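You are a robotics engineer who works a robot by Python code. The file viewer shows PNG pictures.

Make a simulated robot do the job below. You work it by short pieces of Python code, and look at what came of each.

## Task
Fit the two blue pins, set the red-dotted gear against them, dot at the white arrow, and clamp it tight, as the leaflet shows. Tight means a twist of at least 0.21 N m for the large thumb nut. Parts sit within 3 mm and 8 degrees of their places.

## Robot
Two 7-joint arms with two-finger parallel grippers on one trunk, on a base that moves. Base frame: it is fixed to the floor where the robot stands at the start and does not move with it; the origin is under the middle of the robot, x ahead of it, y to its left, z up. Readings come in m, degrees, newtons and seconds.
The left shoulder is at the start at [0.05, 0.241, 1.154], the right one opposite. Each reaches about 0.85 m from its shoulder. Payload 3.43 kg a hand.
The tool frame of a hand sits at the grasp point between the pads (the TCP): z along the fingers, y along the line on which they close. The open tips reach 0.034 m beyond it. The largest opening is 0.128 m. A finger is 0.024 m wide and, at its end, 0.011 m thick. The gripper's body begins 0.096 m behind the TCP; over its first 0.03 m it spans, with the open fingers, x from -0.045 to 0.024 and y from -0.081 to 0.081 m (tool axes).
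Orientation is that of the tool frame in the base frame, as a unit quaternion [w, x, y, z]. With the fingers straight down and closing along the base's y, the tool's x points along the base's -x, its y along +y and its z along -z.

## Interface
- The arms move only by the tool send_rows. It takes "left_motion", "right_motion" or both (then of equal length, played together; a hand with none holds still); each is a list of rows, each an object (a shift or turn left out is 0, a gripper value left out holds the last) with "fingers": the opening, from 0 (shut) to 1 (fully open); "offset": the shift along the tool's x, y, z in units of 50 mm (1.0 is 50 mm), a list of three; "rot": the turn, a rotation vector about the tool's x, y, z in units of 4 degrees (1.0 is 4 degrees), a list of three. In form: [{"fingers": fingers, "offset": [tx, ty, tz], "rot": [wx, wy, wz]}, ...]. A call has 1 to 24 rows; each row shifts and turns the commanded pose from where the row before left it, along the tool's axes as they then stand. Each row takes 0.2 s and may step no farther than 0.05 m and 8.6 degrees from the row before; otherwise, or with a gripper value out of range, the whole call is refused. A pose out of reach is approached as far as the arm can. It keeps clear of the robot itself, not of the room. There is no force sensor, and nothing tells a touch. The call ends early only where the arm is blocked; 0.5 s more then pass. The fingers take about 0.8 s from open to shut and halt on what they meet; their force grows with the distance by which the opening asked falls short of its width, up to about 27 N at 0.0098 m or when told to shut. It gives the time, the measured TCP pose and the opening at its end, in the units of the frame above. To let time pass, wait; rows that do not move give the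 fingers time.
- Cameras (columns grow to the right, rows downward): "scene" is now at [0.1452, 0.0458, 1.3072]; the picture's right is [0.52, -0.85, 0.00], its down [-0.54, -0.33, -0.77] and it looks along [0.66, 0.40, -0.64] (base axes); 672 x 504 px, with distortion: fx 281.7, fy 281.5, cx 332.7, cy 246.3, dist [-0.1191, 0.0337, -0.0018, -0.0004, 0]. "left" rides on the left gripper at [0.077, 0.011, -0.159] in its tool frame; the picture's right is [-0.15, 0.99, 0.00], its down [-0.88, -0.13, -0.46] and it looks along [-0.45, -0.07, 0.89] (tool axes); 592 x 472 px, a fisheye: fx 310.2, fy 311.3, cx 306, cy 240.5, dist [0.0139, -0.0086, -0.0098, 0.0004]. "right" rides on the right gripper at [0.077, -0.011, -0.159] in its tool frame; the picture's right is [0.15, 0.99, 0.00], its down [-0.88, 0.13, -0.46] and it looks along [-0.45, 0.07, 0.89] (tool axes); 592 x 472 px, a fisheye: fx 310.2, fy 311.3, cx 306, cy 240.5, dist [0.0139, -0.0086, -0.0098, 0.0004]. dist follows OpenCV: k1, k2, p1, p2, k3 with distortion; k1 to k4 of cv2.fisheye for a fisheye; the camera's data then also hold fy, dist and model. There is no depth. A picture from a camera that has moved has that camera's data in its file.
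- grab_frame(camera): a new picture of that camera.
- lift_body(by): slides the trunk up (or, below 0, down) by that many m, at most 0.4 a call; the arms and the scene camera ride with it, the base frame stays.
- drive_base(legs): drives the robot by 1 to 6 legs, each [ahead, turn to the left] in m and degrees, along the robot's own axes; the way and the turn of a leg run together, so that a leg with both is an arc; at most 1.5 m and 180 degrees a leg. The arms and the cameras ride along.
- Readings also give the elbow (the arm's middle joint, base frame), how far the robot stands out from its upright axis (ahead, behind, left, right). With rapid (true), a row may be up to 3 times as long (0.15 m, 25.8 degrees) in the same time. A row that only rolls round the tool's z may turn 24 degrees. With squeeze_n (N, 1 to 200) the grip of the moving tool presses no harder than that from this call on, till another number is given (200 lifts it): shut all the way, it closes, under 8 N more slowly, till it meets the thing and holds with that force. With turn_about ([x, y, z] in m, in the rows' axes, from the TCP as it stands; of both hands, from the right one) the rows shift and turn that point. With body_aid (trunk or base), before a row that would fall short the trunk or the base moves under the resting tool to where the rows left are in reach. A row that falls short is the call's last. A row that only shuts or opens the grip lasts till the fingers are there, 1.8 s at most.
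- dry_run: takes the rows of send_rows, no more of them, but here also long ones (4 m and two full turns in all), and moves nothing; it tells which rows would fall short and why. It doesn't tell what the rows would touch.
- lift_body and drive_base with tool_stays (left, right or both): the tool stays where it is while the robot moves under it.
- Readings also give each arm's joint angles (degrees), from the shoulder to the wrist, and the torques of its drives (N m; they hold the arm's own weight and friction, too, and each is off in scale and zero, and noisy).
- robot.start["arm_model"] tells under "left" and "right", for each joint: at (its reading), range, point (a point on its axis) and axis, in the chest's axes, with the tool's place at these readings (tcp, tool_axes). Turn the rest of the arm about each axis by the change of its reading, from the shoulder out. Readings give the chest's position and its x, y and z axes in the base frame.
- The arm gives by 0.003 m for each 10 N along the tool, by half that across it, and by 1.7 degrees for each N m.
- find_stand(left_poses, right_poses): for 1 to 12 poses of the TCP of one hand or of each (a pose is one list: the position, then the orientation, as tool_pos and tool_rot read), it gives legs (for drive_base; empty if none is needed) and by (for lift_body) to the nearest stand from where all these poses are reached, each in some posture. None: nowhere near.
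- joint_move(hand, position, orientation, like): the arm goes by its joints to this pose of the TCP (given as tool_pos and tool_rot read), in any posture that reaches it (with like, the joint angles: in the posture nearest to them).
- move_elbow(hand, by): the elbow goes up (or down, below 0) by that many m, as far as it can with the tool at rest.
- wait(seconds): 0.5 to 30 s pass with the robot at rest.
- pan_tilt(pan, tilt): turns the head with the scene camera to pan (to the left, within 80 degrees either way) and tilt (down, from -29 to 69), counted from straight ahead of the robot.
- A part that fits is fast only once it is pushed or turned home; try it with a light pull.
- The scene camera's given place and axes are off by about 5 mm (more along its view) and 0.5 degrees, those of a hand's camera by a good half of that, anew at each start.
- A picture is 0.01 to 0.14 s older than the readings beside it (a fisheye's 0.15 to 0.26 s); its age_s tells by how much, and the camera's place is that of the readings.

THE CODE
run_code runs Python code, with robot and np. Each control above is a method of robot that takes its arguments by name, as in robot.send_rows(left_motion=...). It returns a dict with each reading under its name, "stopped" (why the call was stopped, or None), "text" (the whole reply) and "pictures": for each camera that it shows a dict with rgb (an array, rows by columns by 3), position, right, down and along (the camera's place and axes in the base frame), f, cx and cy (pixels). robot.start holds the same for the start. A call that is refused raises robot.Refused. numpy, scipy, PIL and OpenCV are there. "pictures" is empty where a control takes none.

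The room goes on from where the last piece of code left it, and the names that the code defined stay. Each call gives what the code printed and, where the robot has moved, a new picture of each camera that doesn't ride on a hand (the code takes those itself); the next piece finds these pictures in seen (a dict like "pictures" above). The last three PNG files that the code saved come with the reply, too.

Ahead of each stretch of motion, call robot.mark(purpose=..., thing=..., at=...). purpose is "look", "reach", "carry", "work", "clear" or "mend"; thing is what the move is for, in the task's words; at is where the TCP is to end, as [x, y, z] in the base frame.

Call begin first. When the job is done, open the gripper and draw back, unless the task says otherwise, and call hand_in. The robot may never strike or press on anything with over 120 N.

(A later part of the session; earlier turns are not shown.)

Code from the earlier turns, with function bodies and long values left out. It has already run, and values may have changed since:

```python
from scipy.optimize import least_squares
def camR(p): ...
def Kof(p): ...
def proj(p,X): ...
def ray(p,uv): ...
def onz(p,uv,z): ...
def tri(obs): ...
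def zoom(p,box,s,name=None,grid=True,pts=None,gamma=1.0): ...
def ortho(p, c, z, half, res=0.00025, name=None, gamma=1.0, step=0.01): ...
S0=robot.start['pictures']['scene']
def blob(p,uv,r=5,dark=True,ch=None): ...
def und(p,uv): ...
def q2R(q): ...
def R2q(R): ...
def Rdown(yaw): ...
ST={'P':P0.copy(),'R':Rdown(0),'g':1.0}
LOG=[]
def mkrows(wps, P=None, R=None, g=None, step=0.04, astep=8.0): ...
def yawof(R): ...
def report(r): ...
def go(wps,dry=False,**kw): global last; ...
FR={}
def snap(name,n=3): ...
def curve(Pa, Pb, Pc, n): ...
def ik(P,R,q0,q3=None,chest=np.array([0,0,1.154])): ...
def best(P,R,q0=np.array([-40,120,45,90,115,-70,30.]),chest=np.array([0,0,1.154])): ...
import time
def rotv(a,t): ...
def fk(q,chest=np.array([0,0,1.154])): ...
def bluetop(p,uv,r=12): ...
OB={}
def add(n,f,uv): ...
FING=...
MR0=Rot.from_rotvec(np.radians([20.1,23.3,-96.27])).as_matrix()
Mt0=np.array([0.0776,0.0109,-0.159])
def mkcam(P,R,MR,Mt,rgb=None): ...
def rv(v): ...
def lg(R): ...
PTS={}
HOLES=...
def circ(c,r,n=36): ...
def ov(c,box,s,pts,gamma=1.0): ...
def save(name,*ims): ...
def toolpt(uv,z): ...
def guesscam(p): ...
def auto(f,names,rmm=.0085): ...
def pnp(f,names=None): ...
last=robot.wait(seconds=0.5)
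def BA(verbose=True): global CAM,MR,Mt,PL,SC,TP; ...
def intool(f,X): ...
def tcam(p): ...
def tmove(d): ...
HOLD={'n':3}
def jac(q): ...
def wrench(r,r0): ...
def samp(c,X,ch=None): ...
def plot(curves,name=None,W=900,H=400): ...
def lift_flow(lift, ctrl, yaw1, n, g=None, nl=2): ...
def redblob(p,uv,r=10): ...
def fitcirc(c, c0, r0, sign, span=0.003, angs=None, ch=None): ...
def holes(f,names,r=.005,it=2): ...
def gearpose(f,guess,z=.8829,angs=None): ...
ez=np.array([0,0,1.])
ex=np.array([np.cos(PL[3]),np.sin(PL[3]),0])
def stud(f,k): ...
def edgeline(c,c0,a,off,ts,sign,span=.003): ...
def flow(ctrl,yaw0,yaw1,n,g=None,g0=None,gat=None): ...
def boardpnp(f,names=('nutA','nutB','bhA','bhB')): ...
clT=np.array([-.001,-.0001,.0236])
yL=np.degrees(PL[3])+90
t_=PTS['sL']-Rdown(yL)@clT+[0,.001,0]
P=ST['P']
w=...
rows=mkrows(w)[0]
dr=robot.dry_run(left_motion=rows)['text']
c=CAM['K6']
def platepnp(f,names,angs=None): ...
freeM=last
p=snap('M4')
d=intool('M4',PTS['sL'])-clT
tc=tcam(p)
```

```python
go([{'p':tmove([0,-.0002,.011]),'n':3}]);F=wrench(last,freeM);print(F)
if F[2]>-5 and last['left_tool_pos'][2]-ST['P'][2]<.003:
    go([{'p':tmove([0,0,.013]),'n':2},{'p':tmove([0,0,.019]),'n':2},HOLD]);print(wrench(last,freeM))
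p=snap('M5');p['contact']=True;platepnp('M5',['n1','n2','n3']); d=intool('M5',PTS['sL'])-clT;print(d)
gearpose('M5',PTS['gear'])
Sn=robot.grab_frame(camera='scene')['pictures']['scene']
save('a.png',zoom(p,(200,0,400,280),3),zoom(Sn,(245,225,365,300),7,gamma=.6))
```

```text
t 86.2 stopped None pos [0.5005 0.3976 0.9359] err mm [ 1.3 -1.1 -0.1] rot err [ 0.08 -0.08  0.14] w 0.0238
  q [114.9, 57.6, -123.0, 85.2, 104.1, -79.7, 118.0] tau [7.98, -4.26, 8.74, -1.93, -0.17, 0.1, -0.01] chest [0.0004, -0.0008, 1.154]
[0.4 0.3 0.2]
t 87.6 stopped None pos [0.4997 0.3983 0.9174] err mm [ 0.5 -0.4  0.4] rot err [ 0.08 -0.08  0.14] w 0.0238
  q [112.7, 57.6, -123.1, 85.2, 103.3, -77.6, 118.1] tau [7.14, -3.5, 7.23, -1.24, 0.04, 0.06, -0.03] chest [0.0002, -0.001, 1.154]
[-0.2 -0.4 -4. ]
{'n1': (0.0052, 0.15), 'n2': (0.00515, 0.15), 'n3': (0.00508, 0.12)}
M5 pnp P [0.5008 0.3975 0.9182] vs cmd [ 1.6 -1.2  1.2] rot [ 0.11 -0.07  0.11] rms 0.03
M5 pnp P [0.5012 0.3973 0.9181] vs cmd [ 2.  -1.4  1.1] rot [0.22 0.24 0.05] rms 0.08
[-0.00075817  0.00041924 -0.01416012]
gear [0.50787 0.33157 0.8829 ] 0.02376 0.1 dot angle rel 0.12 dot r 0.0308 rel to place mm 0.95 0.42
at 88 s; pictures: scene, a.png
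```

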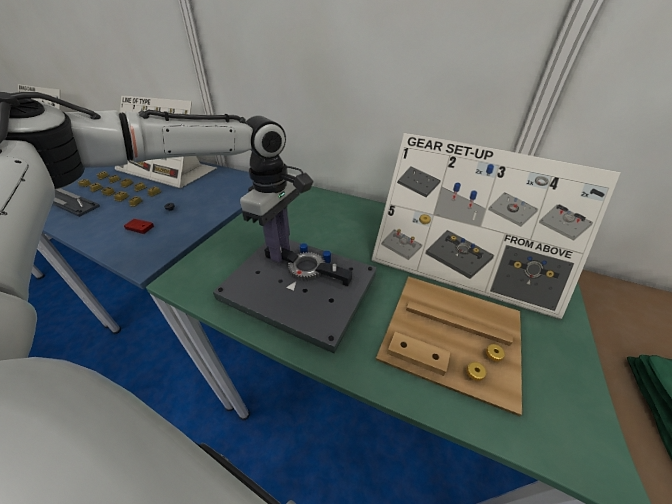

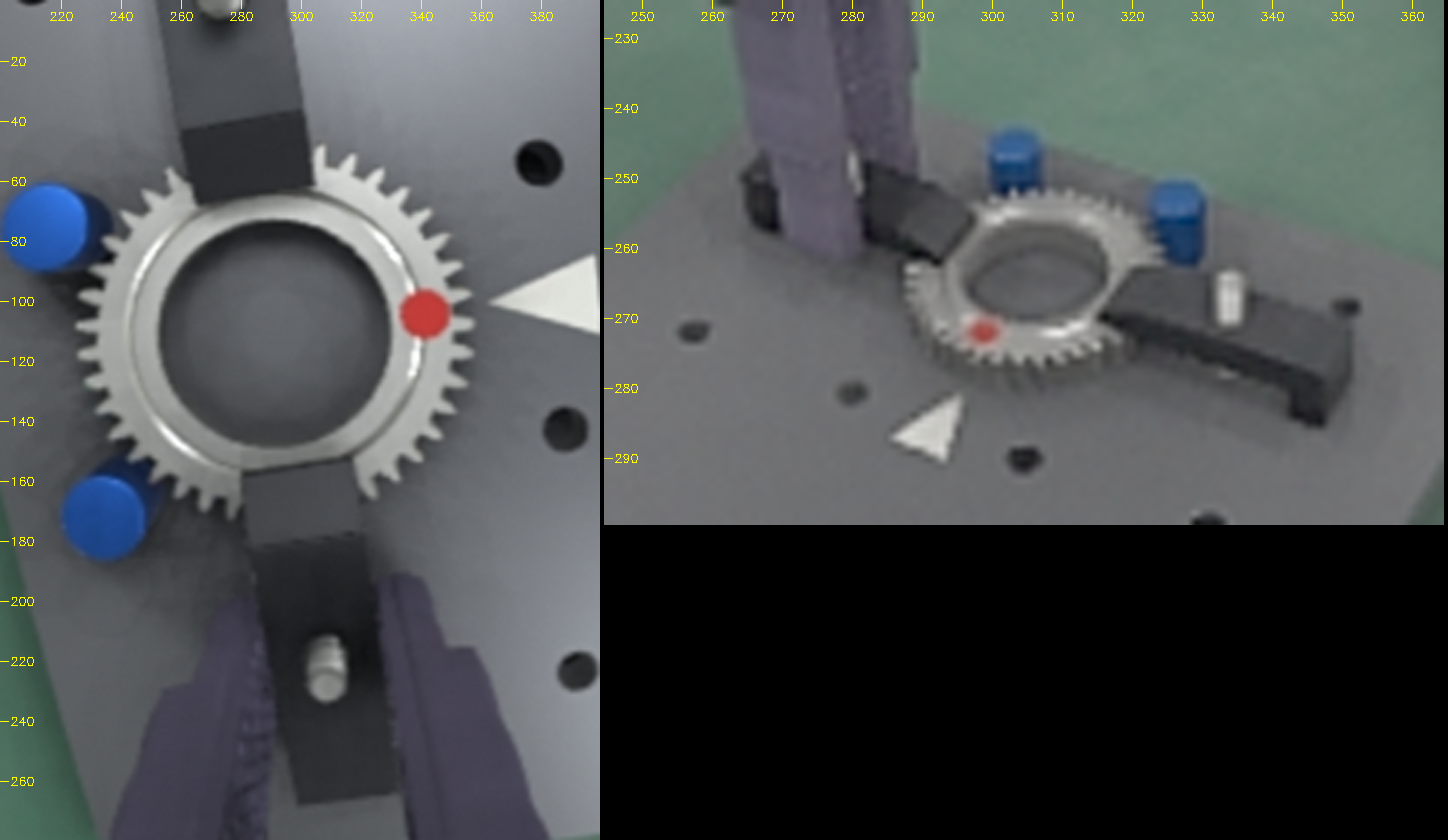

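```python
def BA(fs,verbose=True):
    global MR,Mt,PL
    ns=[n for n,d in OB.items() if sum(f in fs+['S'] for f in d)>=2 or n in HOLES]
    free=[n for n in ns if n not in HOLES]
    X0=[PTS[n] for n in free]; N0=21
    idx={f:[i for i,n in enumerate(ns) if f in OB[n]] for f in fs+['S']}
    UV={f:np.array([OB[ns[i]][f] for i in idx[f]]) for f in idx}
    def unpack(x):
        MR=rv(x[0:3])@MR0;Mt=Mt0+x[3:6]
        C=rv(x[6:9])@camR(S0); sc=dict(S0,position=S0['position']+x[9:12],right=C[0],down=C[1],along=C[2])
        pl=x[12:18]; tp={};cams={'S':sc}
        for i,f in enumerate(fs):
            d=x[N0+6*i:N0+6+6*i]; tp[f]=(FR[f]['Pm']+d[:3],rv(d[3:])@FR[f]['Rm']); cams[f]=mkcam(*tp[f],MR,Mt,FR[f]['rgb'])
        X=dict(zip(free,x[N0+6*len(fs):].reshape(-1,3)))
        Rz=rotv([0,0,1],pl[3])
        for n,(a,b) in HOLES.items(): X[n]=pl[:3]+Rz@np.array([a*(1+pl[5]),b,0])*(1+pl[4])
        return MR,Mt,tp,cams,X,pl
    def sl(R): return np.array([R[2,1]-R[1,2],R[0,2]-R[2,0],R[1,0]-R[0,1]])/2
    def res(x,show=False):
        MR,Mt,tp,cams,X,pl=unpack(x); r=[x[0:3]/np.radians(.3),x[3:6]/.003,x[6:9]/np.radians(.5),x[9:12]/.006,[pl[4]/.003,pl[5]/.005],x[18:20]/.0007,[x[20]/.003]]
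        XA=np.array([X[n] for n in ns])
        for f in fs:
            p=FR[f];P,R=tp[f]; k=10 if p.get('stale') else 1; kr=2 if p.get('stale') else 1
            r+= [(P-p['Pm'])/.0007/k,sl(R@p['Rm'].T)/np.radians(.2)/kr]
            if p['Pc'] is not None and not p.get('contact'): r+=[(P-p['Pc'])/.0012/k,sl(R@p['Rc'].T)/np.radians(.12)/kr]
        for f in fs+['S']:
            e=proj(cams[f],XA[idx[f]])-UV[f]
            r.append(e.ravel()/(.3 if f=='S' else .2))
            if show: print(f,'%.2f'%np.sqrt((e**2).mean()),end='; ')
        c=mkcam(np.zeros(3),np.eye(3),MR,Mt)
        e=proj(c,np.array([[sx*(.012+x[18])+x[20],sy*w/2,.034+x[19]] for (sx,sy,w),uv in FING]))-np.array([uv for _,uv in FING]); r.append(e.ravel()/.5)
        if show: print('\nfing',x[18:21])
        return np.concatenate(r)
    x0=np.r_[np.zeros(12),PL,0,0,0,np.zeros(6*len(fs)),np.ravel(X0)]
    s=least_squares(res,x0,x_scale=1e-3,loss='soft_l1',f_scale=2,max_nfev=14)
    MR,Mt,tp,cam,X,PL=unpack(s.x); PTS.update(X);TP.update(tp);CAM.update(cam)
    res(s.x,True); print('mount',np.degrees(s.x[:3]).round(2),Mt.round(4),'plate',PL[:3].round(4),np.degrees(PL[3]).round(2),PL[4:].round(4))
    for f in fs:
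        if FR[f]['Pc'] is not None: print(f,'cmd',((TP[f][0]-FR[f]['Pc'])*1000).round(1),np.degrees(lg(TP[f][1]@FR[f]['Rc'].T)).round(2),'meas',((TP[f][0]-FR[f]['Pm'])*1000).round(1))
    print({n:X[n].round(4).tolist() for n in X})
for f in('K3','K4','K6'):
    c=CAM[f];cc,r_,e=fitcirc(c,PTS['gear'],.0238,1,.003);add('gear',f,proj(c,cc));add('dot',f,redblob(c,proj(c,PTS['dot']),12))
OB['h4'].pop('K4',None)
t0=time.time();BA(['L0','B1','A2','A5','H2','H4','C1','D1','D2','G2','K1','K2','K3','K4','K6','M1','M2','M3','M4','M5']);print(time.time()-t0)
ex=np.array([np.cos(PL[3]),np.sin(PL[3]),0]);ey=np.array([-np.sin(PL[3]),np.cos(PL[3]),0])
na=PTS['nutA'];nb=PTS['nutB']
pts=[circ(q-h*ez,.015,24) for q in(na,nb) for h in(0,.008)]
save('a.png',ov(CAM['A5'],(125,205,185,310),7,pts),ov(CAM['B1'],(95,170,135,245),10,pts),ov(CAM['L0'],(58,187,92,242),13,pts))
save('b.png',zoom(FR['D1'],(420,120,465,155),14),zoom(FR['G3'],(228,255,262,305),12))
```

```text
L0 0.10; B1 0.18; A2 0.09; A5 0.06; H2 0.06; H4 0.05; C1 0.12; D1 0.08; D2 0.09; G2 0.13; K1 0.13; K2 0.06; K3 0.15; K4 0.09; K6 0.06; M1 0.05; M2 0.04; M3 0.07; M4 0.09; M5 0.07; S 0.15; 
fing [-0.00039473 -0.0002051   0.00092251]
mount [-0.    0.14 -0.03] [ 0.0773  0.0105 -0.1586] plate [0.5457 0.335  0.8709] 5.36 [ 0.0012 -0.0013]
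L0 cmd [0.4 0.9 0.6] [-0.06 -0.01  0.01] meas [0.4 0.9 0.6]
B1 cmd [ 0.6 -1.4 -0.4] [-0.19 -0.01  0.15] meas [ 1.3 -1.7 -0.5]
A2 cmd [ 0.5 -0.9 -0.3] [-0.09 -0.11  0.13] meas [-0.3 -0.1 -1. ]
A5 cmd [-0.3  1.4  0.8] [-0.1 -0.   0.2] meas [-0.4  0.   0.1]
H2 cmd [-1.   0.4 -1.7] [-0.09 -0.01  0.19] meas [-0.2  0.2  0. ]
H4 cmd [-0.7  0.4  1.2] [-0.09 -0.01  0.18] meas [ 0.4 -0.7  0. ]
C1 cmd [ 1.2  0.6 -2.7] [0.09 0.2  0.17] meas [ 0.8  0.2 -0.3]
D1 cmd [-0.5 -0.2 -2.1] [0.07 0.23 0.12] meas [-0.  -0.4 -0.1]
D2 cmd [-0.8 -0.2 -1.8] [0.08 0.21 0.13] meas [-0.3 -0.   0.6]
G2 cmd [-2.   0.1 -1.3] [-0.09  0.01  0.17] meas [-0.3 -0.3  0.2]
K1 cmd [ 1.7 -0.7 -0.3] [-0.1   0.01 -0.01] meas [ 0.2 -0.3 -0.1]
K2 cmd [ 0.8 -0.3 -0.5] [-0.11 -0.09  0.19] meas [ 0.5 -0.5 -0.2]
K3 cmd [1.4 1.8 0.3] [ 0.07 -0.08  0.04] meas [ 1.6 -0.1  0.1]
K4 cmd [ 0.5  2.3 -0.2] [ 0.09 -0.08  0.06] meas [ 0.6  1.1 -0.3]
K6 cmd [0.8 0.9 3.8] [0.01 0.   0.07] meas [0.2 0.8 0.7]
M1 cmd [-1.1 -0.2  0.6] [-0.02  0.1   0.14] meas [-0.5 -0.7 -0.2]
M2 cmd [-1.2  0.  -1. ] [-0.02  0.1   0.15] meas [ 1.3 -0.5  0.4]
M3 cmd [ 0.4  0.5 -0.3] [ 0.07 -0.07  0.19] meas [-0.5 -0.1 -0.2]
M4 cmd [-0.3  0.5 -0.5] [ 0.07 -0.07  0.18] meas [ 0.3 -0.3  0.4]
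M5 cmd [ 0.5 -0.1  1.2] [ 0.09 -0.07  0.14] meas [-0.1  0.3  0.8]
{'cNL': [0.3569, 0.4462, 0.8715], 'cNR': [0.3807, 0.1909, 0.8718], 'cFL': [0.5519, 0.4644, 0.872], 'pinA': [0.4342, 0.0763, 0.8939], 'pinB': [0.4395, 0.0202, 0.8932], 'nutA': [0.4495, -0.048, 0.8711], 'nutB': [0.5016, -0.0717, 0.871], 'clA': [0.5249, 0.0556, 0.879], 'clB': [0.5712, -0.0211, 0.8781], 'bhA': [0.4345, 0.0762, 0.8708], 'sL': [0.4995, 0.3992, 0.9089], 'sR': [0.5122, 0.2634, 0.9089], 'bhB': [0.44, 0.0203, 0.8711], 'gear': [0.5068, 0.3317, 0.8832], 'dot': [0.476, 0.3288, 0.8831], 'h1': [0.5373, 0.4247, 0.8709], 'h2': [0.5429, 0.3649, 0.8709], 'h3': [0.5485, 0.305, 0.8709], 'h4': [0.5541, 0.2452, 0.8709], 'n2': [0.4433, 0.3555, 0.8709], 'n3': [0.4489, 0.2957, 0.8709], 'n4': [0.4546, 0.2359, 0.8709], 'n1': [0.4377, 0.4153, 0.8709]}
10.384098529815674
at 88 s; pictures: a.png, b.png
```

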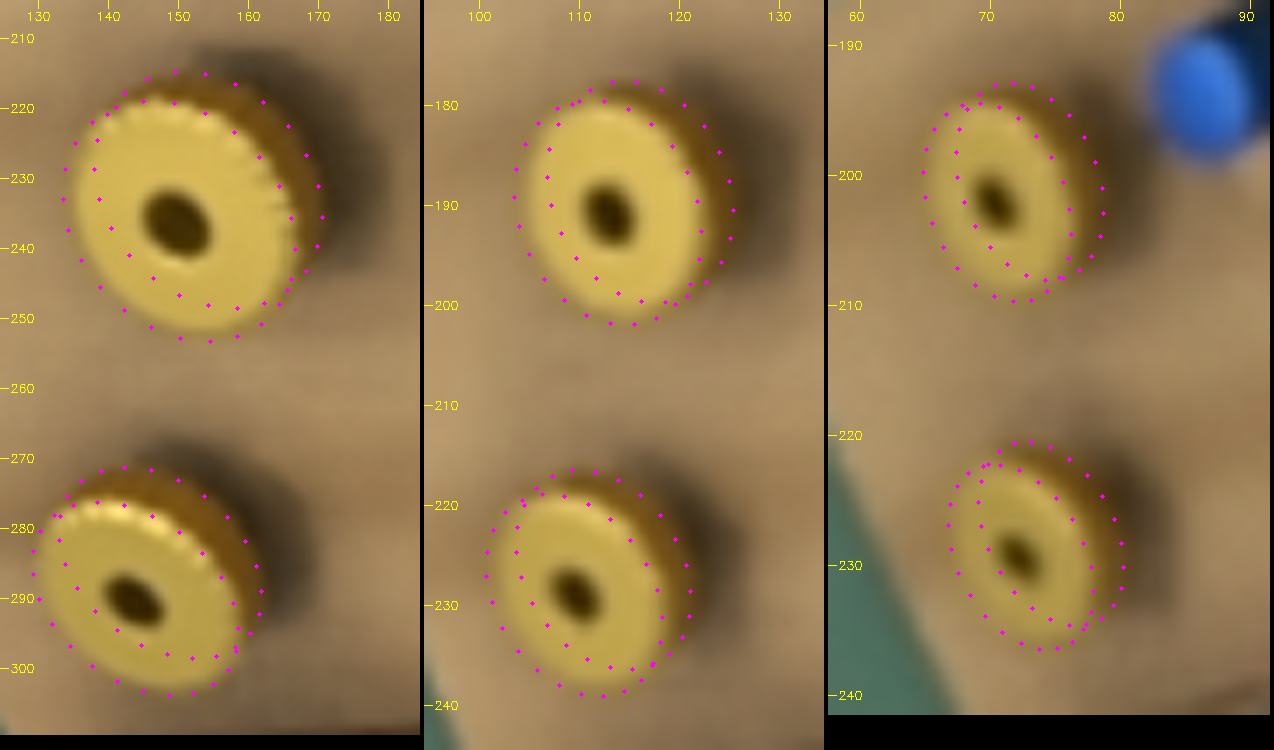

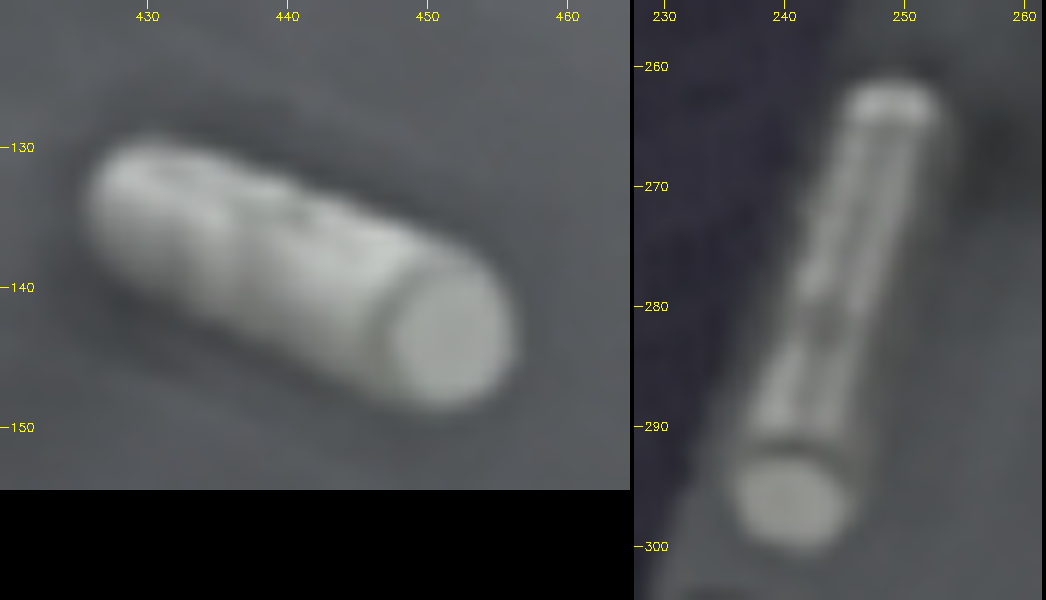

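```python
robot.mark(purpose='clear',thing='second clamp',at=[.499,.398,.955])
go([{'p':tmove([0,0,-.001]),'g':.27,'n':1},{'n':1}])
yN=80.
robot.mark(purpose='reach',thing='first thumb nut',at=[na[0],na[1],.895])
P=ST['P']
w=lift_flow(.035,[[P[0],P[1],1.01],[na[0],na[1],1.02],[na[0],na[1],.927]],yN,14,g=.35)+[{'p':[na[0],na[1],.916],'n':2},HOLD]
rows=mkrows(w)[0]; dr=robot.dry_run(left_motion=rows)['text'];print(dr)
if 'every row' in dr:
    go(w); p=snap('N1'); zoom(p,(100,0,520,330),3,'a.png')
```

```text
t 88.5 stopped None pos [0.499  0.3993 0.9164] err mm [-0.2  0.6 -1.6] rot err [ 0.08 -0.08  0.14] w 0.035
  q [112.6, 57.6, -123.2, 85.2, 103.2, -77.5, 118.1] tau [7.64, -2.99, 7.51, -1.44, -0.1, 0.1, 0.01] chest [0.0003, -0.0009, 1.1539]
every row is in reach
t 92.8 stopped None pos [ 0.4507 -0.0484  0.9147] err mm [ 1.2 -0.4 -1.3] rot err [ 0.16 -0.01  0.02] w 0.0447
  q [107.2, -0.5, -112.9, 79.5, 112.3, -71.8, 152.9] tau [9.31, 2.06, 7.21, -2.21, -0.05, 0.04, -0.03] chest [0.0008, -0.0005, 1.1525]
at 93 s; pictures: scene, a.png
```

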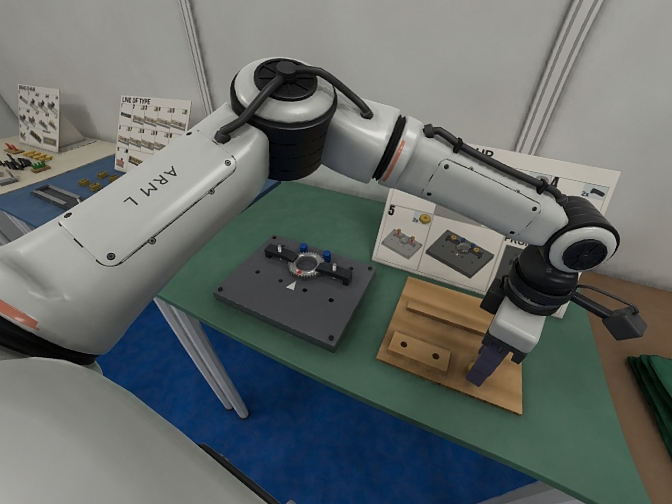

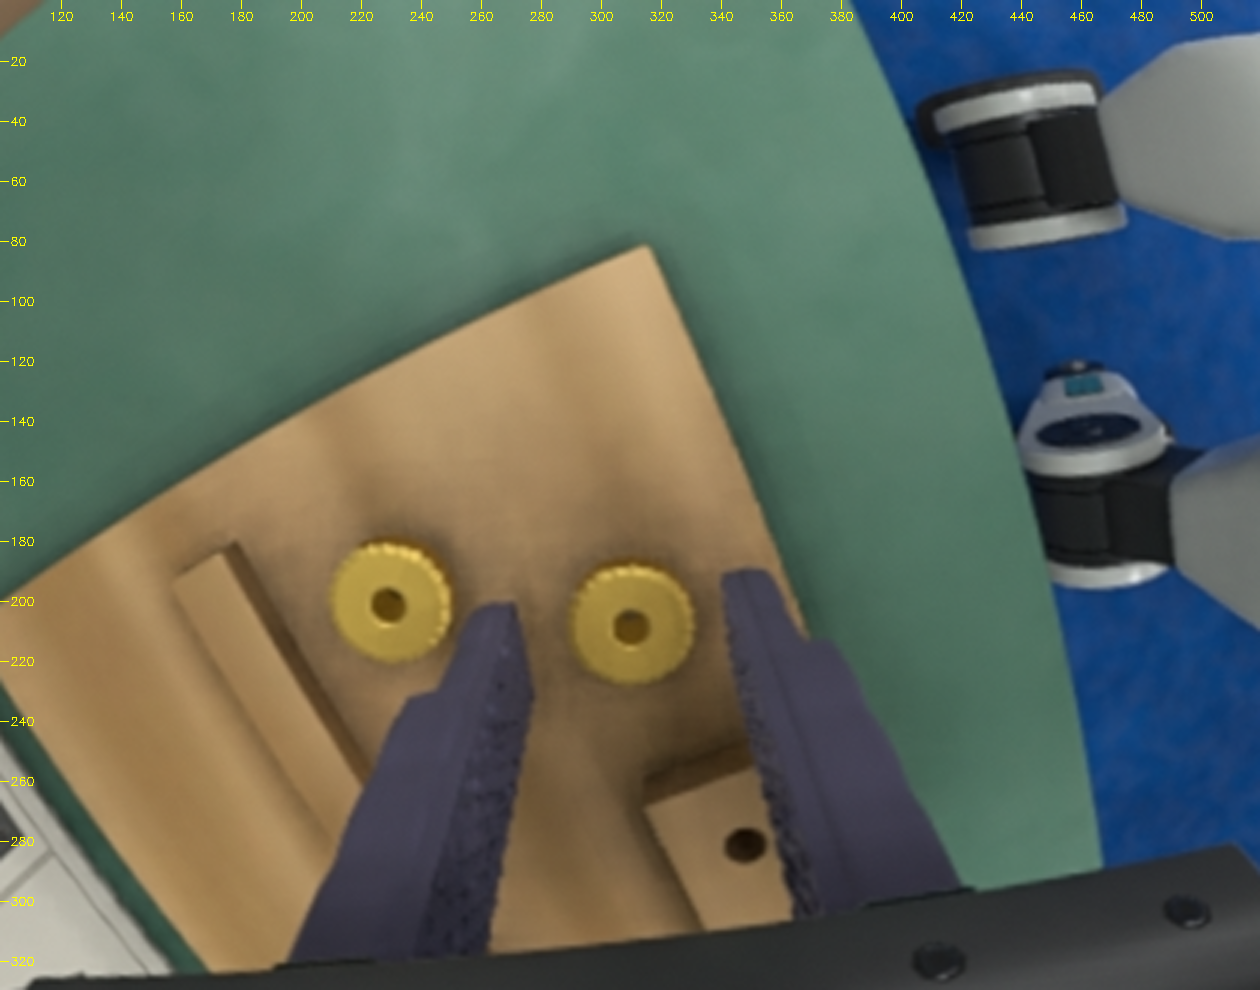

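```python
boardpnp('N1',('nutA','nutB','bhB')); d=intool('N1',PTS['nutA']);print(d)
go([{'p':tmove([d[0]*.8,d[1]*.8,.012]),'n':1},{'p':tmove([d[0]*.8,d[1]*.8,d[2]-.0235]),'n':2},HOLD])
p=snap('N2');boardpnp('N2',('nutA','nutB','bhB')); d=intool('N2',PTS['nutA']);print(d)
```

```text
N1 pnp P [ 0.4506 -0.0496  0.9144] vs cmd [ 1.1 -1.6 -1.6] rot [ 0.43  0.1  -0.07] rms 0.04
[-0.00107069  0.00123256  0.04328288]
t 94.1 stopped None pos [ 0.4505 -0.0474  0.896 ] err mm [ 1.8 -0.4 -0.2] rot err [ 0.16 -0.01  0.02] w 0.0447
  q [105.5, -0.6, -114.0, 79.8, 110.7, -70.2, 153.4] tau [8.93, 1.87, 7.13, -2.32, -0.09, 0.11, -0.04] chest [0.0008, -0.0005, 1.1525]
N2 pnp P [ 0.4505 -0.0476  0.8959] vs cmd [ 1.8 -0.6 -0.3] rot [0.84 0.09 0.1 ] rms 0.08
[0.00091685 0.00080876 0.02478281]
at 94 s; pictures: scene
```

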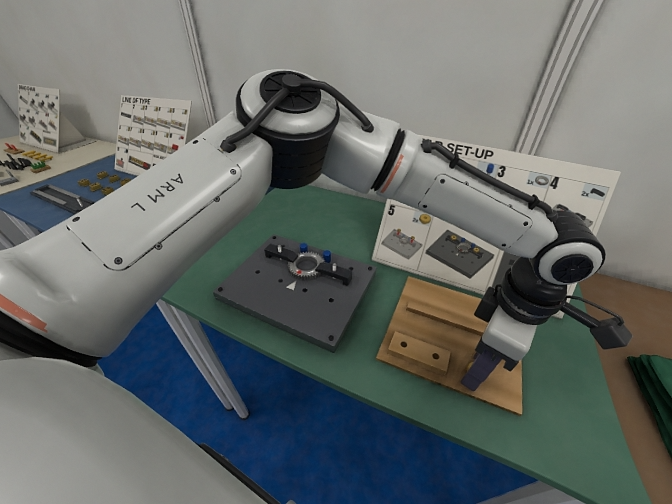

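```python
go([{'p':tmove([.0007,.0004,.0008]),'n':1},{'g':0,'n':1},{'n':4}])
p=snap('N3');boardpnp('N3',('nutB','bhB'));c=CAM['N3']
cc,r_,e=fitcirc(c,PTS['nutA'],.0044,1,.002);print(cc,r_,e,intool('N3',cc)); nT=intool('N3',cc)
print(fitcirc(tcam(p),nT,.0148,-1,.002,angs=np.r_[np.arange(-50,50,5),np.arange(130,230,5)]))
save('a.png',ov(tcam(p),(260,175,355,265),10,[circ(nT,.0044,16),circ(nT,.015,32)]))
```

```text
t 95.8 stopped None pos [ 0.4484 -0.0498  0.895 ] err mm [ 0.2 -2.2 -0.4] rot err [ 0.16 -0.01  0.02] w 0.0287
  q [105.4, -0.7, -114.0, 80.0, 110.6, -70.0, 153.7] tau [9.18, 2.02, 7.25, -2.14, -0.13, 0.03, -0.01] chest [0.0008, -0.0005, 1.1525]
N3 pnp P [ 0.4486 -0.0488  0.8945] vs cmd [ 0.5 -1.2 -0.9] rot [-0.02 -0.13  0.65] rms 0.03
[ 0.44855 -0.04855  0.87113] 0.00428 0.07 [-0.00024244  0.00019018  0.02335222]
(array([7.000e-05, 2.900e-04, 2.335e-02]), np.float64(0.01466), np.float64(0.15))
at 96 s; pictures: scene, a.png
```

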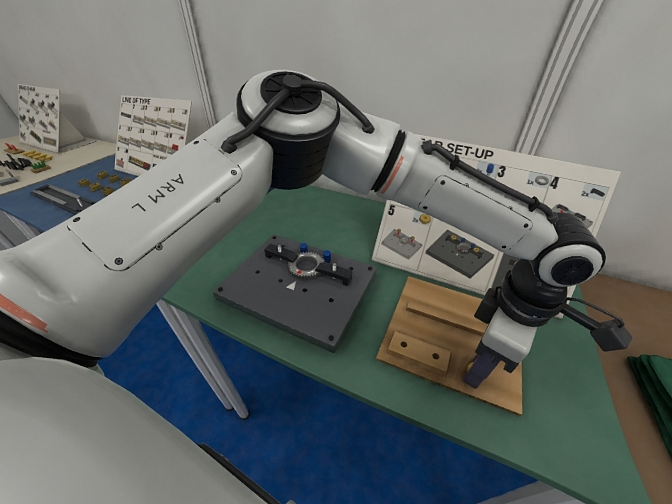

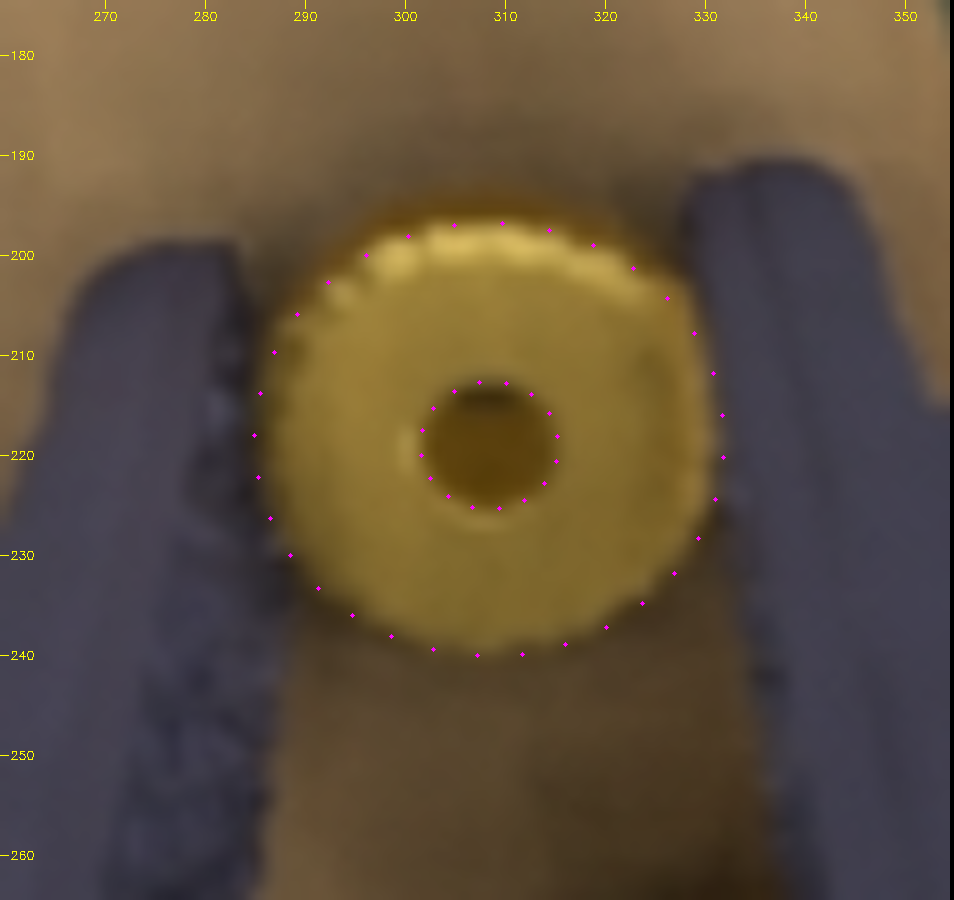

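```python
nT=np.array([-.0001,.0002,.0234]); y0L=142.
t_=PTS['sL']-Rdown(y0L)@nT
robot.mark(purpose='carry',thing='first thumb nut',at=[t_[0],t_[1],.94])
P=ST['P']
w=lift_flow(.025,[[P[0],P[1],1.02],[t_[0],t_[1],1.03],[t_[0],t_[1],.964]],y0L,14)+[{'p':[t_[0],t_[1],.954],'n':2},HOLD]
rows=mkrows(w)[0]; dr=robot.dry_run(left_motion=rows)['text'];print(dr)
if 'every row' in dr:
    go(w); p=snap('N4'); zoom(p,(100,0,520,330),3,'a.png',gamma=.8)
    print(robot.dry_run(left_motion=[{'rot':[0,0,5.5]}]*15)['text'])
```

```text
every row is in reach
t 100.1 stopped None pos [0.5005 0.4005 0.9532] err mm [ 0.8  1.2 -0.8] rot err [-0.03  0.25 -0.17] w 0.0287
  q [117.6, 56.9, -124.4, 84.3, 105.9, -81.3, 163.5] tau [7.58, -3.92, 8.12, -1.88, -0.05, 0.02, 0.01] chest [0.0002, -0.0014, 1.1543]
every row is in reach
at 100 s; pictures: scene, a.png
```

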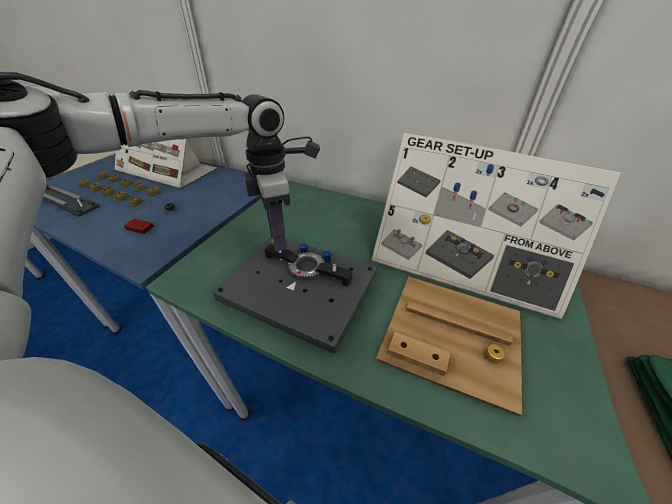

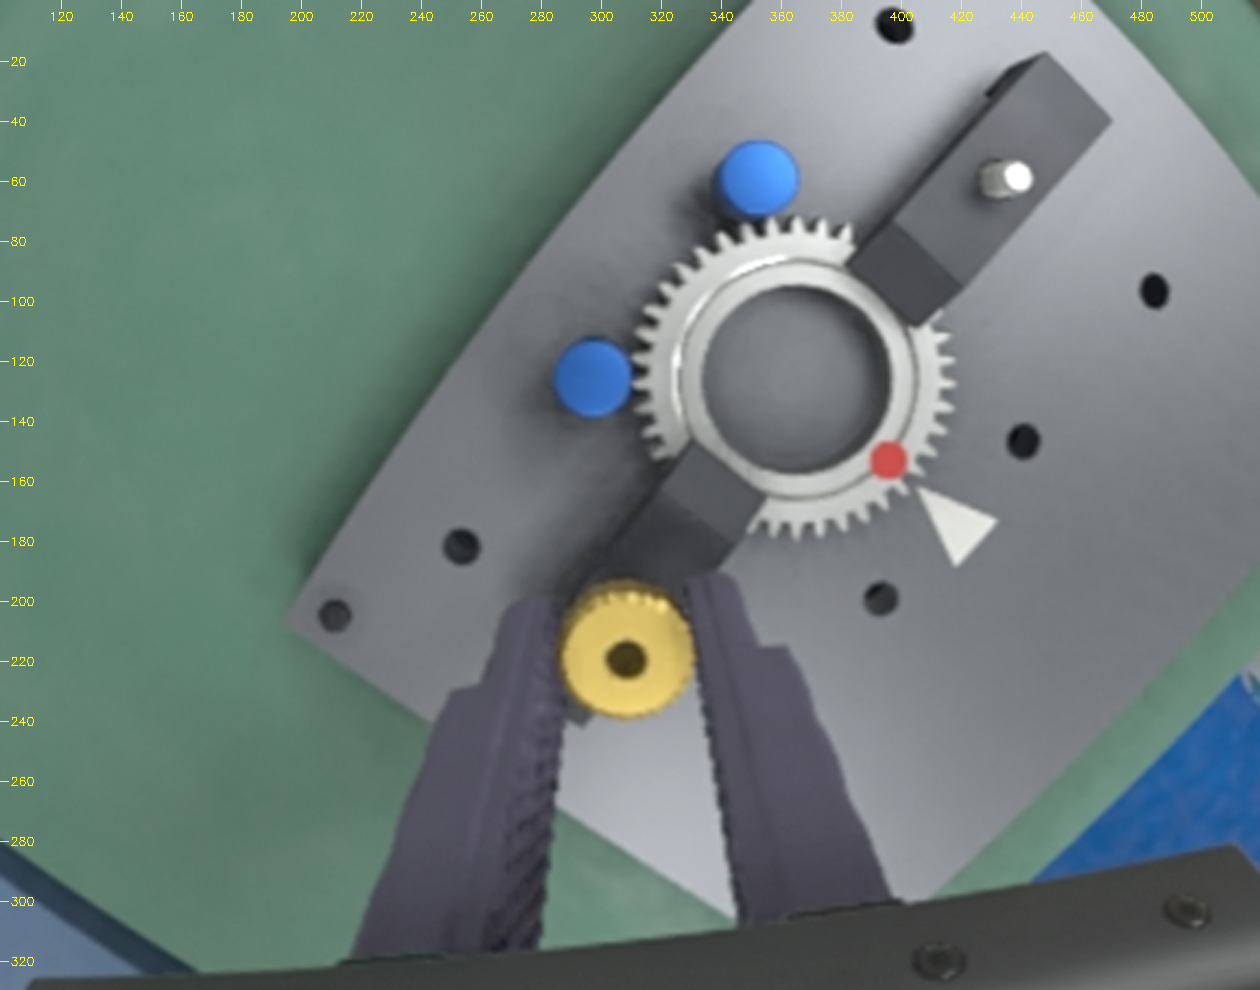

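```python
platepnp('N4',['n2','n3','n4','h1']);print(stud('N4','sR'));pnp('N4')
print(fitcirc(tcam(p),nT,.0044,1,.002))
d=intool('N4',PTS['sL'])-nT;print(d)
freeN=last
robot.mark(purpose='work',thing='first thumb nut',at=[t_[0],t_[1],.935])
go([{'p':tmove([d[0]*.85,d[1]*.85,.003]),'n':2},HOLD])
p=snap('N5');platepnp('N5',['n2','n3','n4','h1']);print(stud('N5','sR'));pnp('N5');d=intool('N5',PTS['sL'])-nT;print(d)
```

```text
{'n2': (0.00505, 0.19), 'n3': (0.00513, 0.15), 'n4': (0.0049, 0.11), 'h1': (0.0051, 0.16)}
N4 pnp P [0.5003 0.4    0.9522] vs cmd [ 0.6  0.7 -1.8] rot [-0.05  0.24 -0.13] rms 0.07
N4 pnp P [0.5005 0.4    0.9522] vs cmd [ 0.8  0.7 -1.8] rot [-0.03  0.34 -0.13] rms 0.07
(array([0.51211, 0.26358, 0.90895]), np.float64(0.00322), np.float64(0.09))
N4 pnp P [0.5006 0.3999 0.9524] vs cmd [ 0.9  0.6 -1.6] rot [ 0.04  0.38 -0.14] rms 0.09
(array([-0.00056,  0.00012,  0.0234 ]), np.float64(0.00439), np.float64(0.13))
[-9.70970656e-05  8.23054095e-04  2.01961383e-02]
t 101.2 stopped None pos [0.4996 0.3984 0.9504] err mm [ 0.3 -0.4 -0.6] rot err [-0.03  0.25 -0.17] w 0.0287
  q [117.4, 56.9, -124.4, 84.5, 105.8, -81.0, 163.8] tau [7.49, -4.1, 8.14, -1.9, -0.09, 0.03, -0.04] chest [0.0001, -0.0014, 1.1543]
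{'n2': (0.00508, 0.16), 'n3': (0.00512, 0.19), 'n4': (0.00496, 0.17), 'h1': (0.00512, 0.15)}
N5 pnp P [0.5002 0.3985 0.9502] vs cmd [ 0.9 -0.3 -0.8] rot [ 0.05  0.2  -0.15] rms 0.07
N5 pnp P [0.5002 0.3984 0.9502] vs cmd [ 1.  -0.4 -0.8] rot [ 0.08  0.21 -0.16] rms 0.06
(array([0.51206, 0.26342, 0.90895]), np.float64(0.00321), np.float64(0.09))
N5 pnp P [0.5004 0.3984 0.9503] vs cmd [ 1.1 -0.4 -0.7] rot [ 0.12  0.31 -0.16] rms 0.07
[-0.00083932 -0.00040757  0.01805648]
at 101 s; pictures: scene
```

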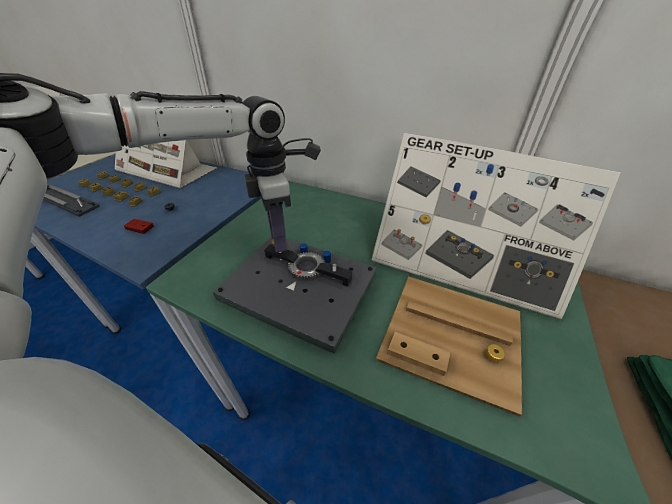

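```python
nT=np.array([-.0004,.0001,.0234])
def nutcheck(f,S,names,other=None,angs=None):
    p=snap(f);p['contact']=True
    import io,contextlib
    with contextlib.redirect_stdout(io.StringIO()):
        platepnp(f,names,angs)
    P,R=TP[f];e=proj(CAM[f],np.array([PTS[n] for n in OB if f in OB[n]]))-np.array([OB[n][f] for n in OB if f in OB[n]])
    cc,r_,_=fitcirc(tcam(p),nT,.0044,1,.002)
    print(f,'tool',P.round(4),'rms %.2f'%np.sqrt((e**2).mean()),'stud in tool',(intool(f,PTS[S])*1000).round(1),'nut hole',(cc*1000).round(1),r_,'nut top z if unslipped',round(P[2]-nT[2],4))
    return p
go([{'p':tmove([-.0004,-.0002,.007]),'n':4},HOLD]);print(wrench(last,freeN))
p=nutcheck('N6','sL',['n2','n3','n4','h1'])
save('a.png',ov(tcam(p),(260,175,355,265),8,[circ(nT,.0044,16),circ(nT,.015,32)]))
```

```text
t 102.7 stopped None pos [0.4994 0.3991 0.9442] err mm [ 0.3 -0.1  0.2] rot err [-0.03  0.25 -0.17] w 0.0287
  q [116.7, 57.0, -124.5, 84.7, 105.5, -80.3, 163.8] tau [7.8, -3.8, 8.12, -1.88, -0.08, 0.0, -0.03] chest [0.0001, -0.0014, 1.1543]
[-0.1  0.1  0.2]
N6 tool [0.5    0.3992 0.9446] rms 0.06 stud in tool [-0.2  0.2 35.7] nut hole [-0.6  0.1 23.4] 0.0044 nut top z if unslipped 0.9212
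at 103 s; pictures: scene, a.png
```

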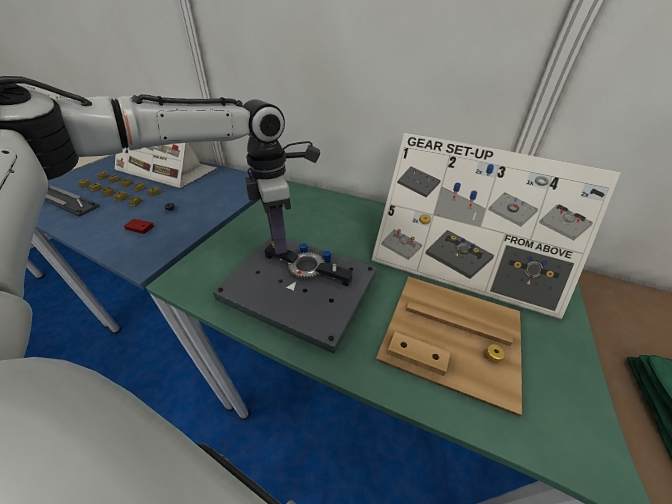

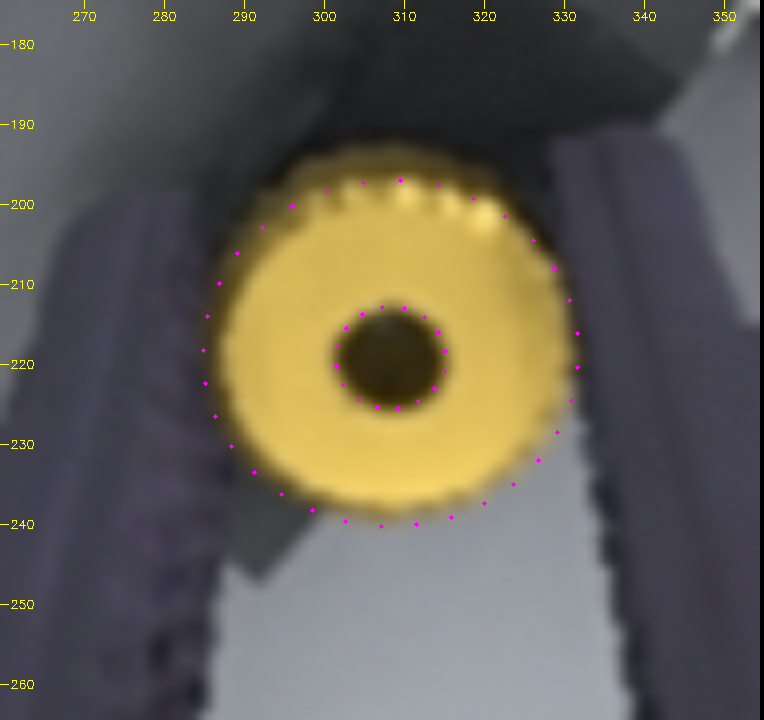

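```python
go([{'p':tmove([0,0,.007]),'n':3},HOLD]);print(wrench(last,freeN))
p=nutcheck('N7','sL',['n2','n3','n4','h1'])
save('a.png',ov(tcam(p),(260,175,355,265),8,[circ(nT,.0044,16),circ(nT,.015,32)]))
```

```text
t 104.0 stopped None pos [0.4993 0.3995 0.9399] err mm [0.2 0.3 2.9] rot err [-0.07  0.15 -0.17] w 0.0283
  q [116.1, 57.1, -124.4, 84.8, 105.2, -79.8, 164.0] tau [5.92, -3.73, 5.87, -1.53, -0.16, 0.26, -0.06] chest [-0.0014, -0.0007, 1.1549]
[ 1.1  0.1 -7.1]
N7 tool [0.4997 0.3986 0.9404] rms 0.08 stud in tool [-0.3 -0.4 31.5] nut hole [-0.3  0.1 23.4] 0.00434 nut top z if unslipped 0.917
at 104 s; pictures: scene, a.png
```

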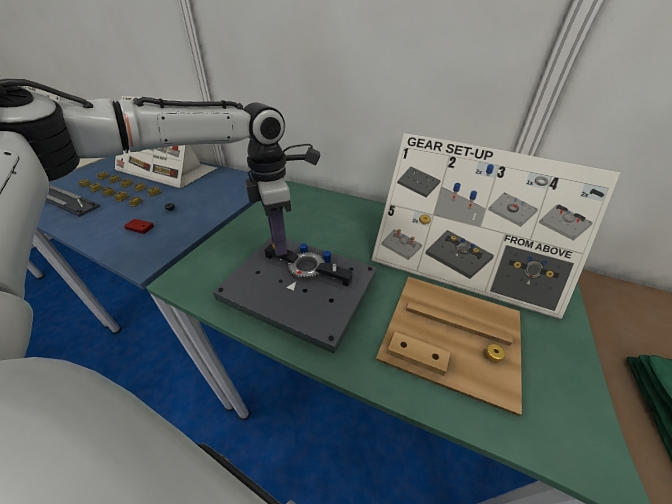

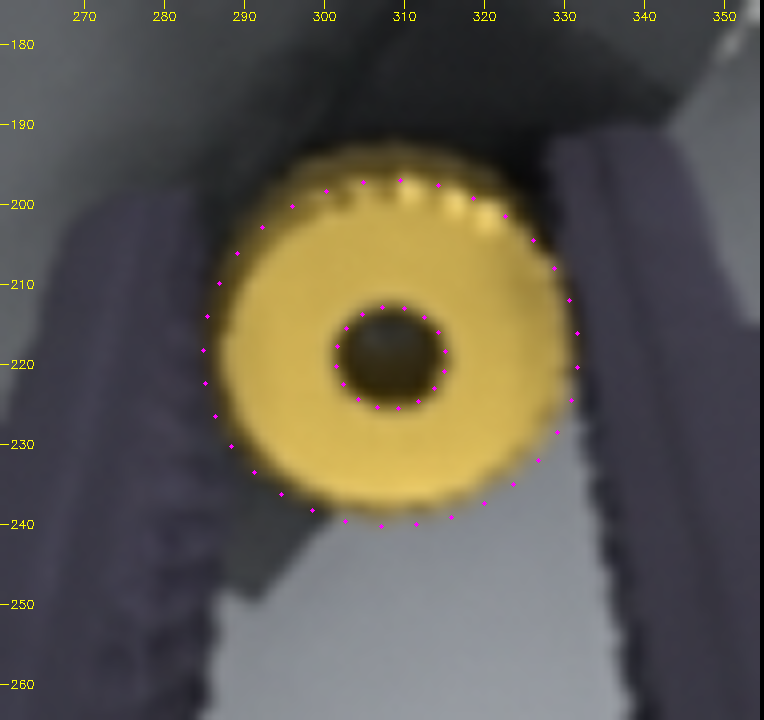

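```python
def roll(deg,step=22.,tail=0,**kw):
    # clockwise seen from above for deg>0; pure roll rows
    global last
    n=int(np.ceil(abs(deg)/step-1e-9)); rows=[{'rot':[0,0,deg/n/4]}]*n+[{'offset':[0,0,0]}]*tail
    r=robot.send_rows(left_motion=rows,**kw); ST['R']=ST['R']@rotv([0,0,1],np.radians(deg)); last=r; LOG.append((r,ST['P'].copy(),ST['R'].copy())); report(r); return r
robot.mark(purpose='work',thing='first thumb nut',at=[float(x) for x in ST['P']])
roll(154,tail=2);print(wrench(last,freeN),yawof(ST['R']))
p=snap('N8');zoom(p,(100,0,520,330),3,'a.png',gamma=.8);
```

```text
t 106.0 stopped None pos [0.4994 0.399  0.9399] err mm [ 0.3 -0.2  2.9] rot err [-0.14 -0.22  0.18] w 0.0283
  q [111.3, 59.1, -116.5, 85.2, 101.5, -82.8, 11.1] tau [5.45, -2.33, 5.91, -1.42, -0.47, -0.22, -0.04] chest [0.0007, -0.0001, 1.1528]
[-0.4  1.7 -6. ] -12.000000000000021
at 106 s; pictures: scene, a.png
```

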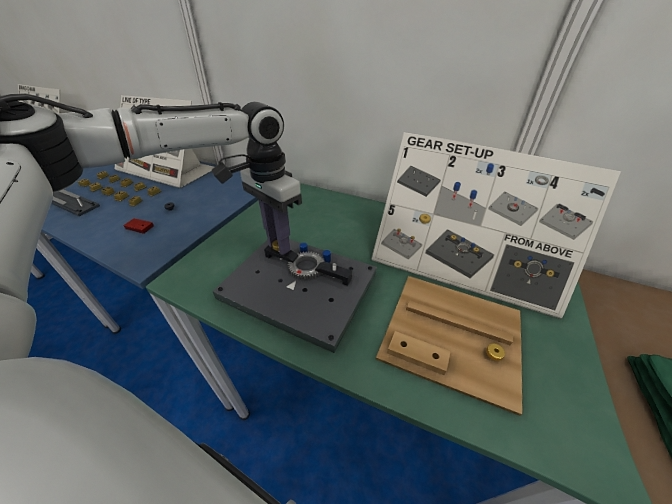

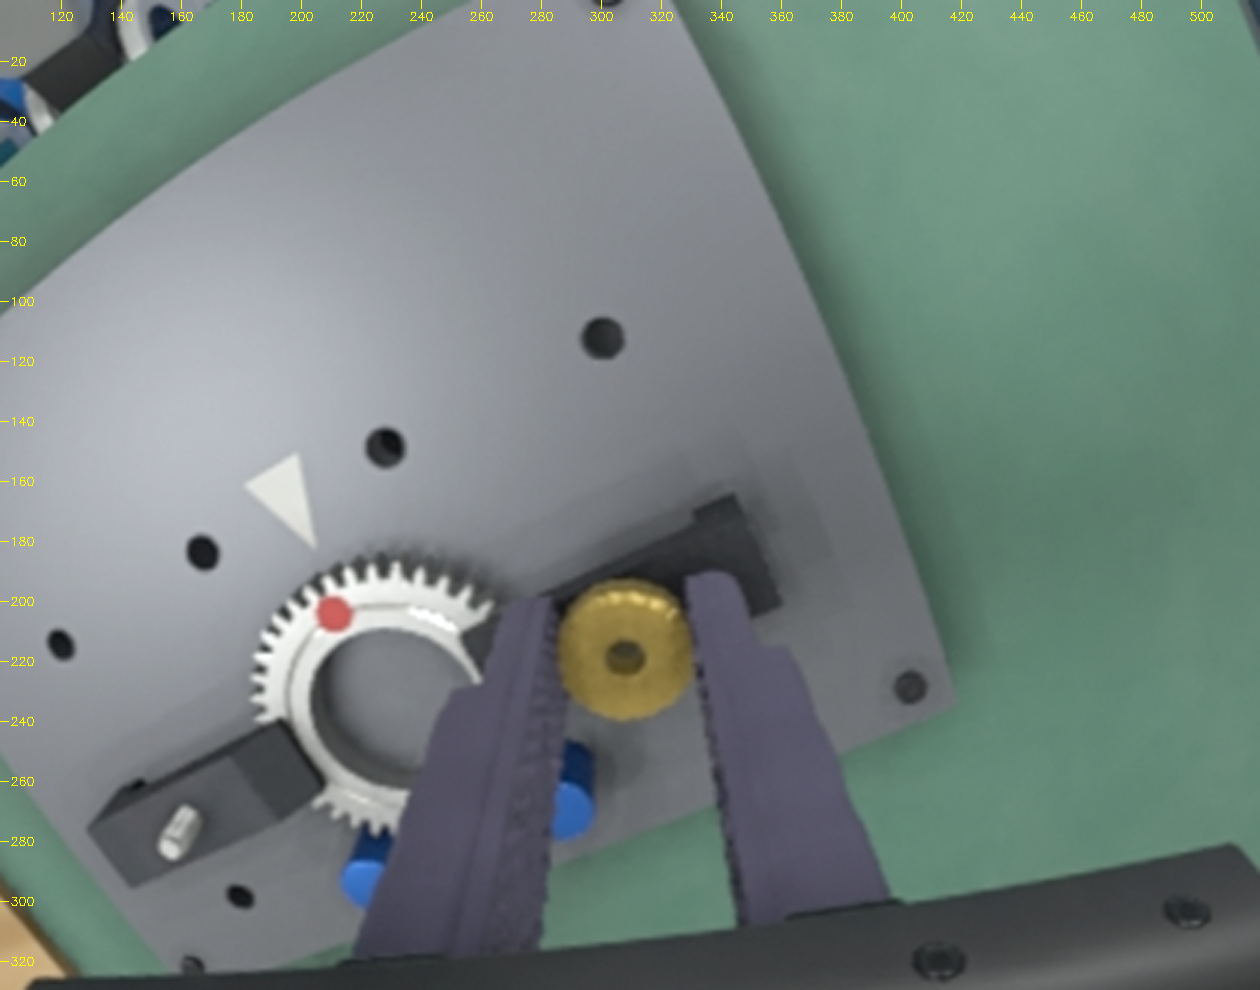

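```python
p['contact']=True;holes('N8',['n1','n2','n3','n4','h4','cFL']);print(intool('N8',PTS['sL']))
roll(174,tail=3);print(wrench(last,freeN),yawof(ST['R']))
p=snap('N9');zoom(p,(100,0,520,330),3,'a.png',gamma=.8);
```

```text
{'n1': (0.00519, 0.14), 'n2': (0.00513, 0.22), 'n3': (0.00507, 0.17), 'n4': (0.00487, 0.31), 'h4': (0.00484, 0.27)}
N8 pnp P [0.4988 0.399  0.9401] vs cmd [-0.2 -0.2  3.1] rot [-0.03 -0.31  0.67] rms 0.06
[-0.00049848  0.00034045  0.03129292]
t 108.3 stopped None pos [0.4993 0.3988 0.938 ] err mm [ 0.2 -0.4  1. ] rot err [-0.11  0.12 -0.19] w 0.0283
  q [105.8, 59.8, -109.2, 84.8, 98.5, -85.4, -162.9] tau [6.18, -2.28, 6.39, -1.08, -0.13, 0.07, -0.05] chest [-0.0007, -0.0007, 1.1573]
[ 0.1 -0.1 -5.4] 174.0
at 108 s; pictures: scene, a.png
```

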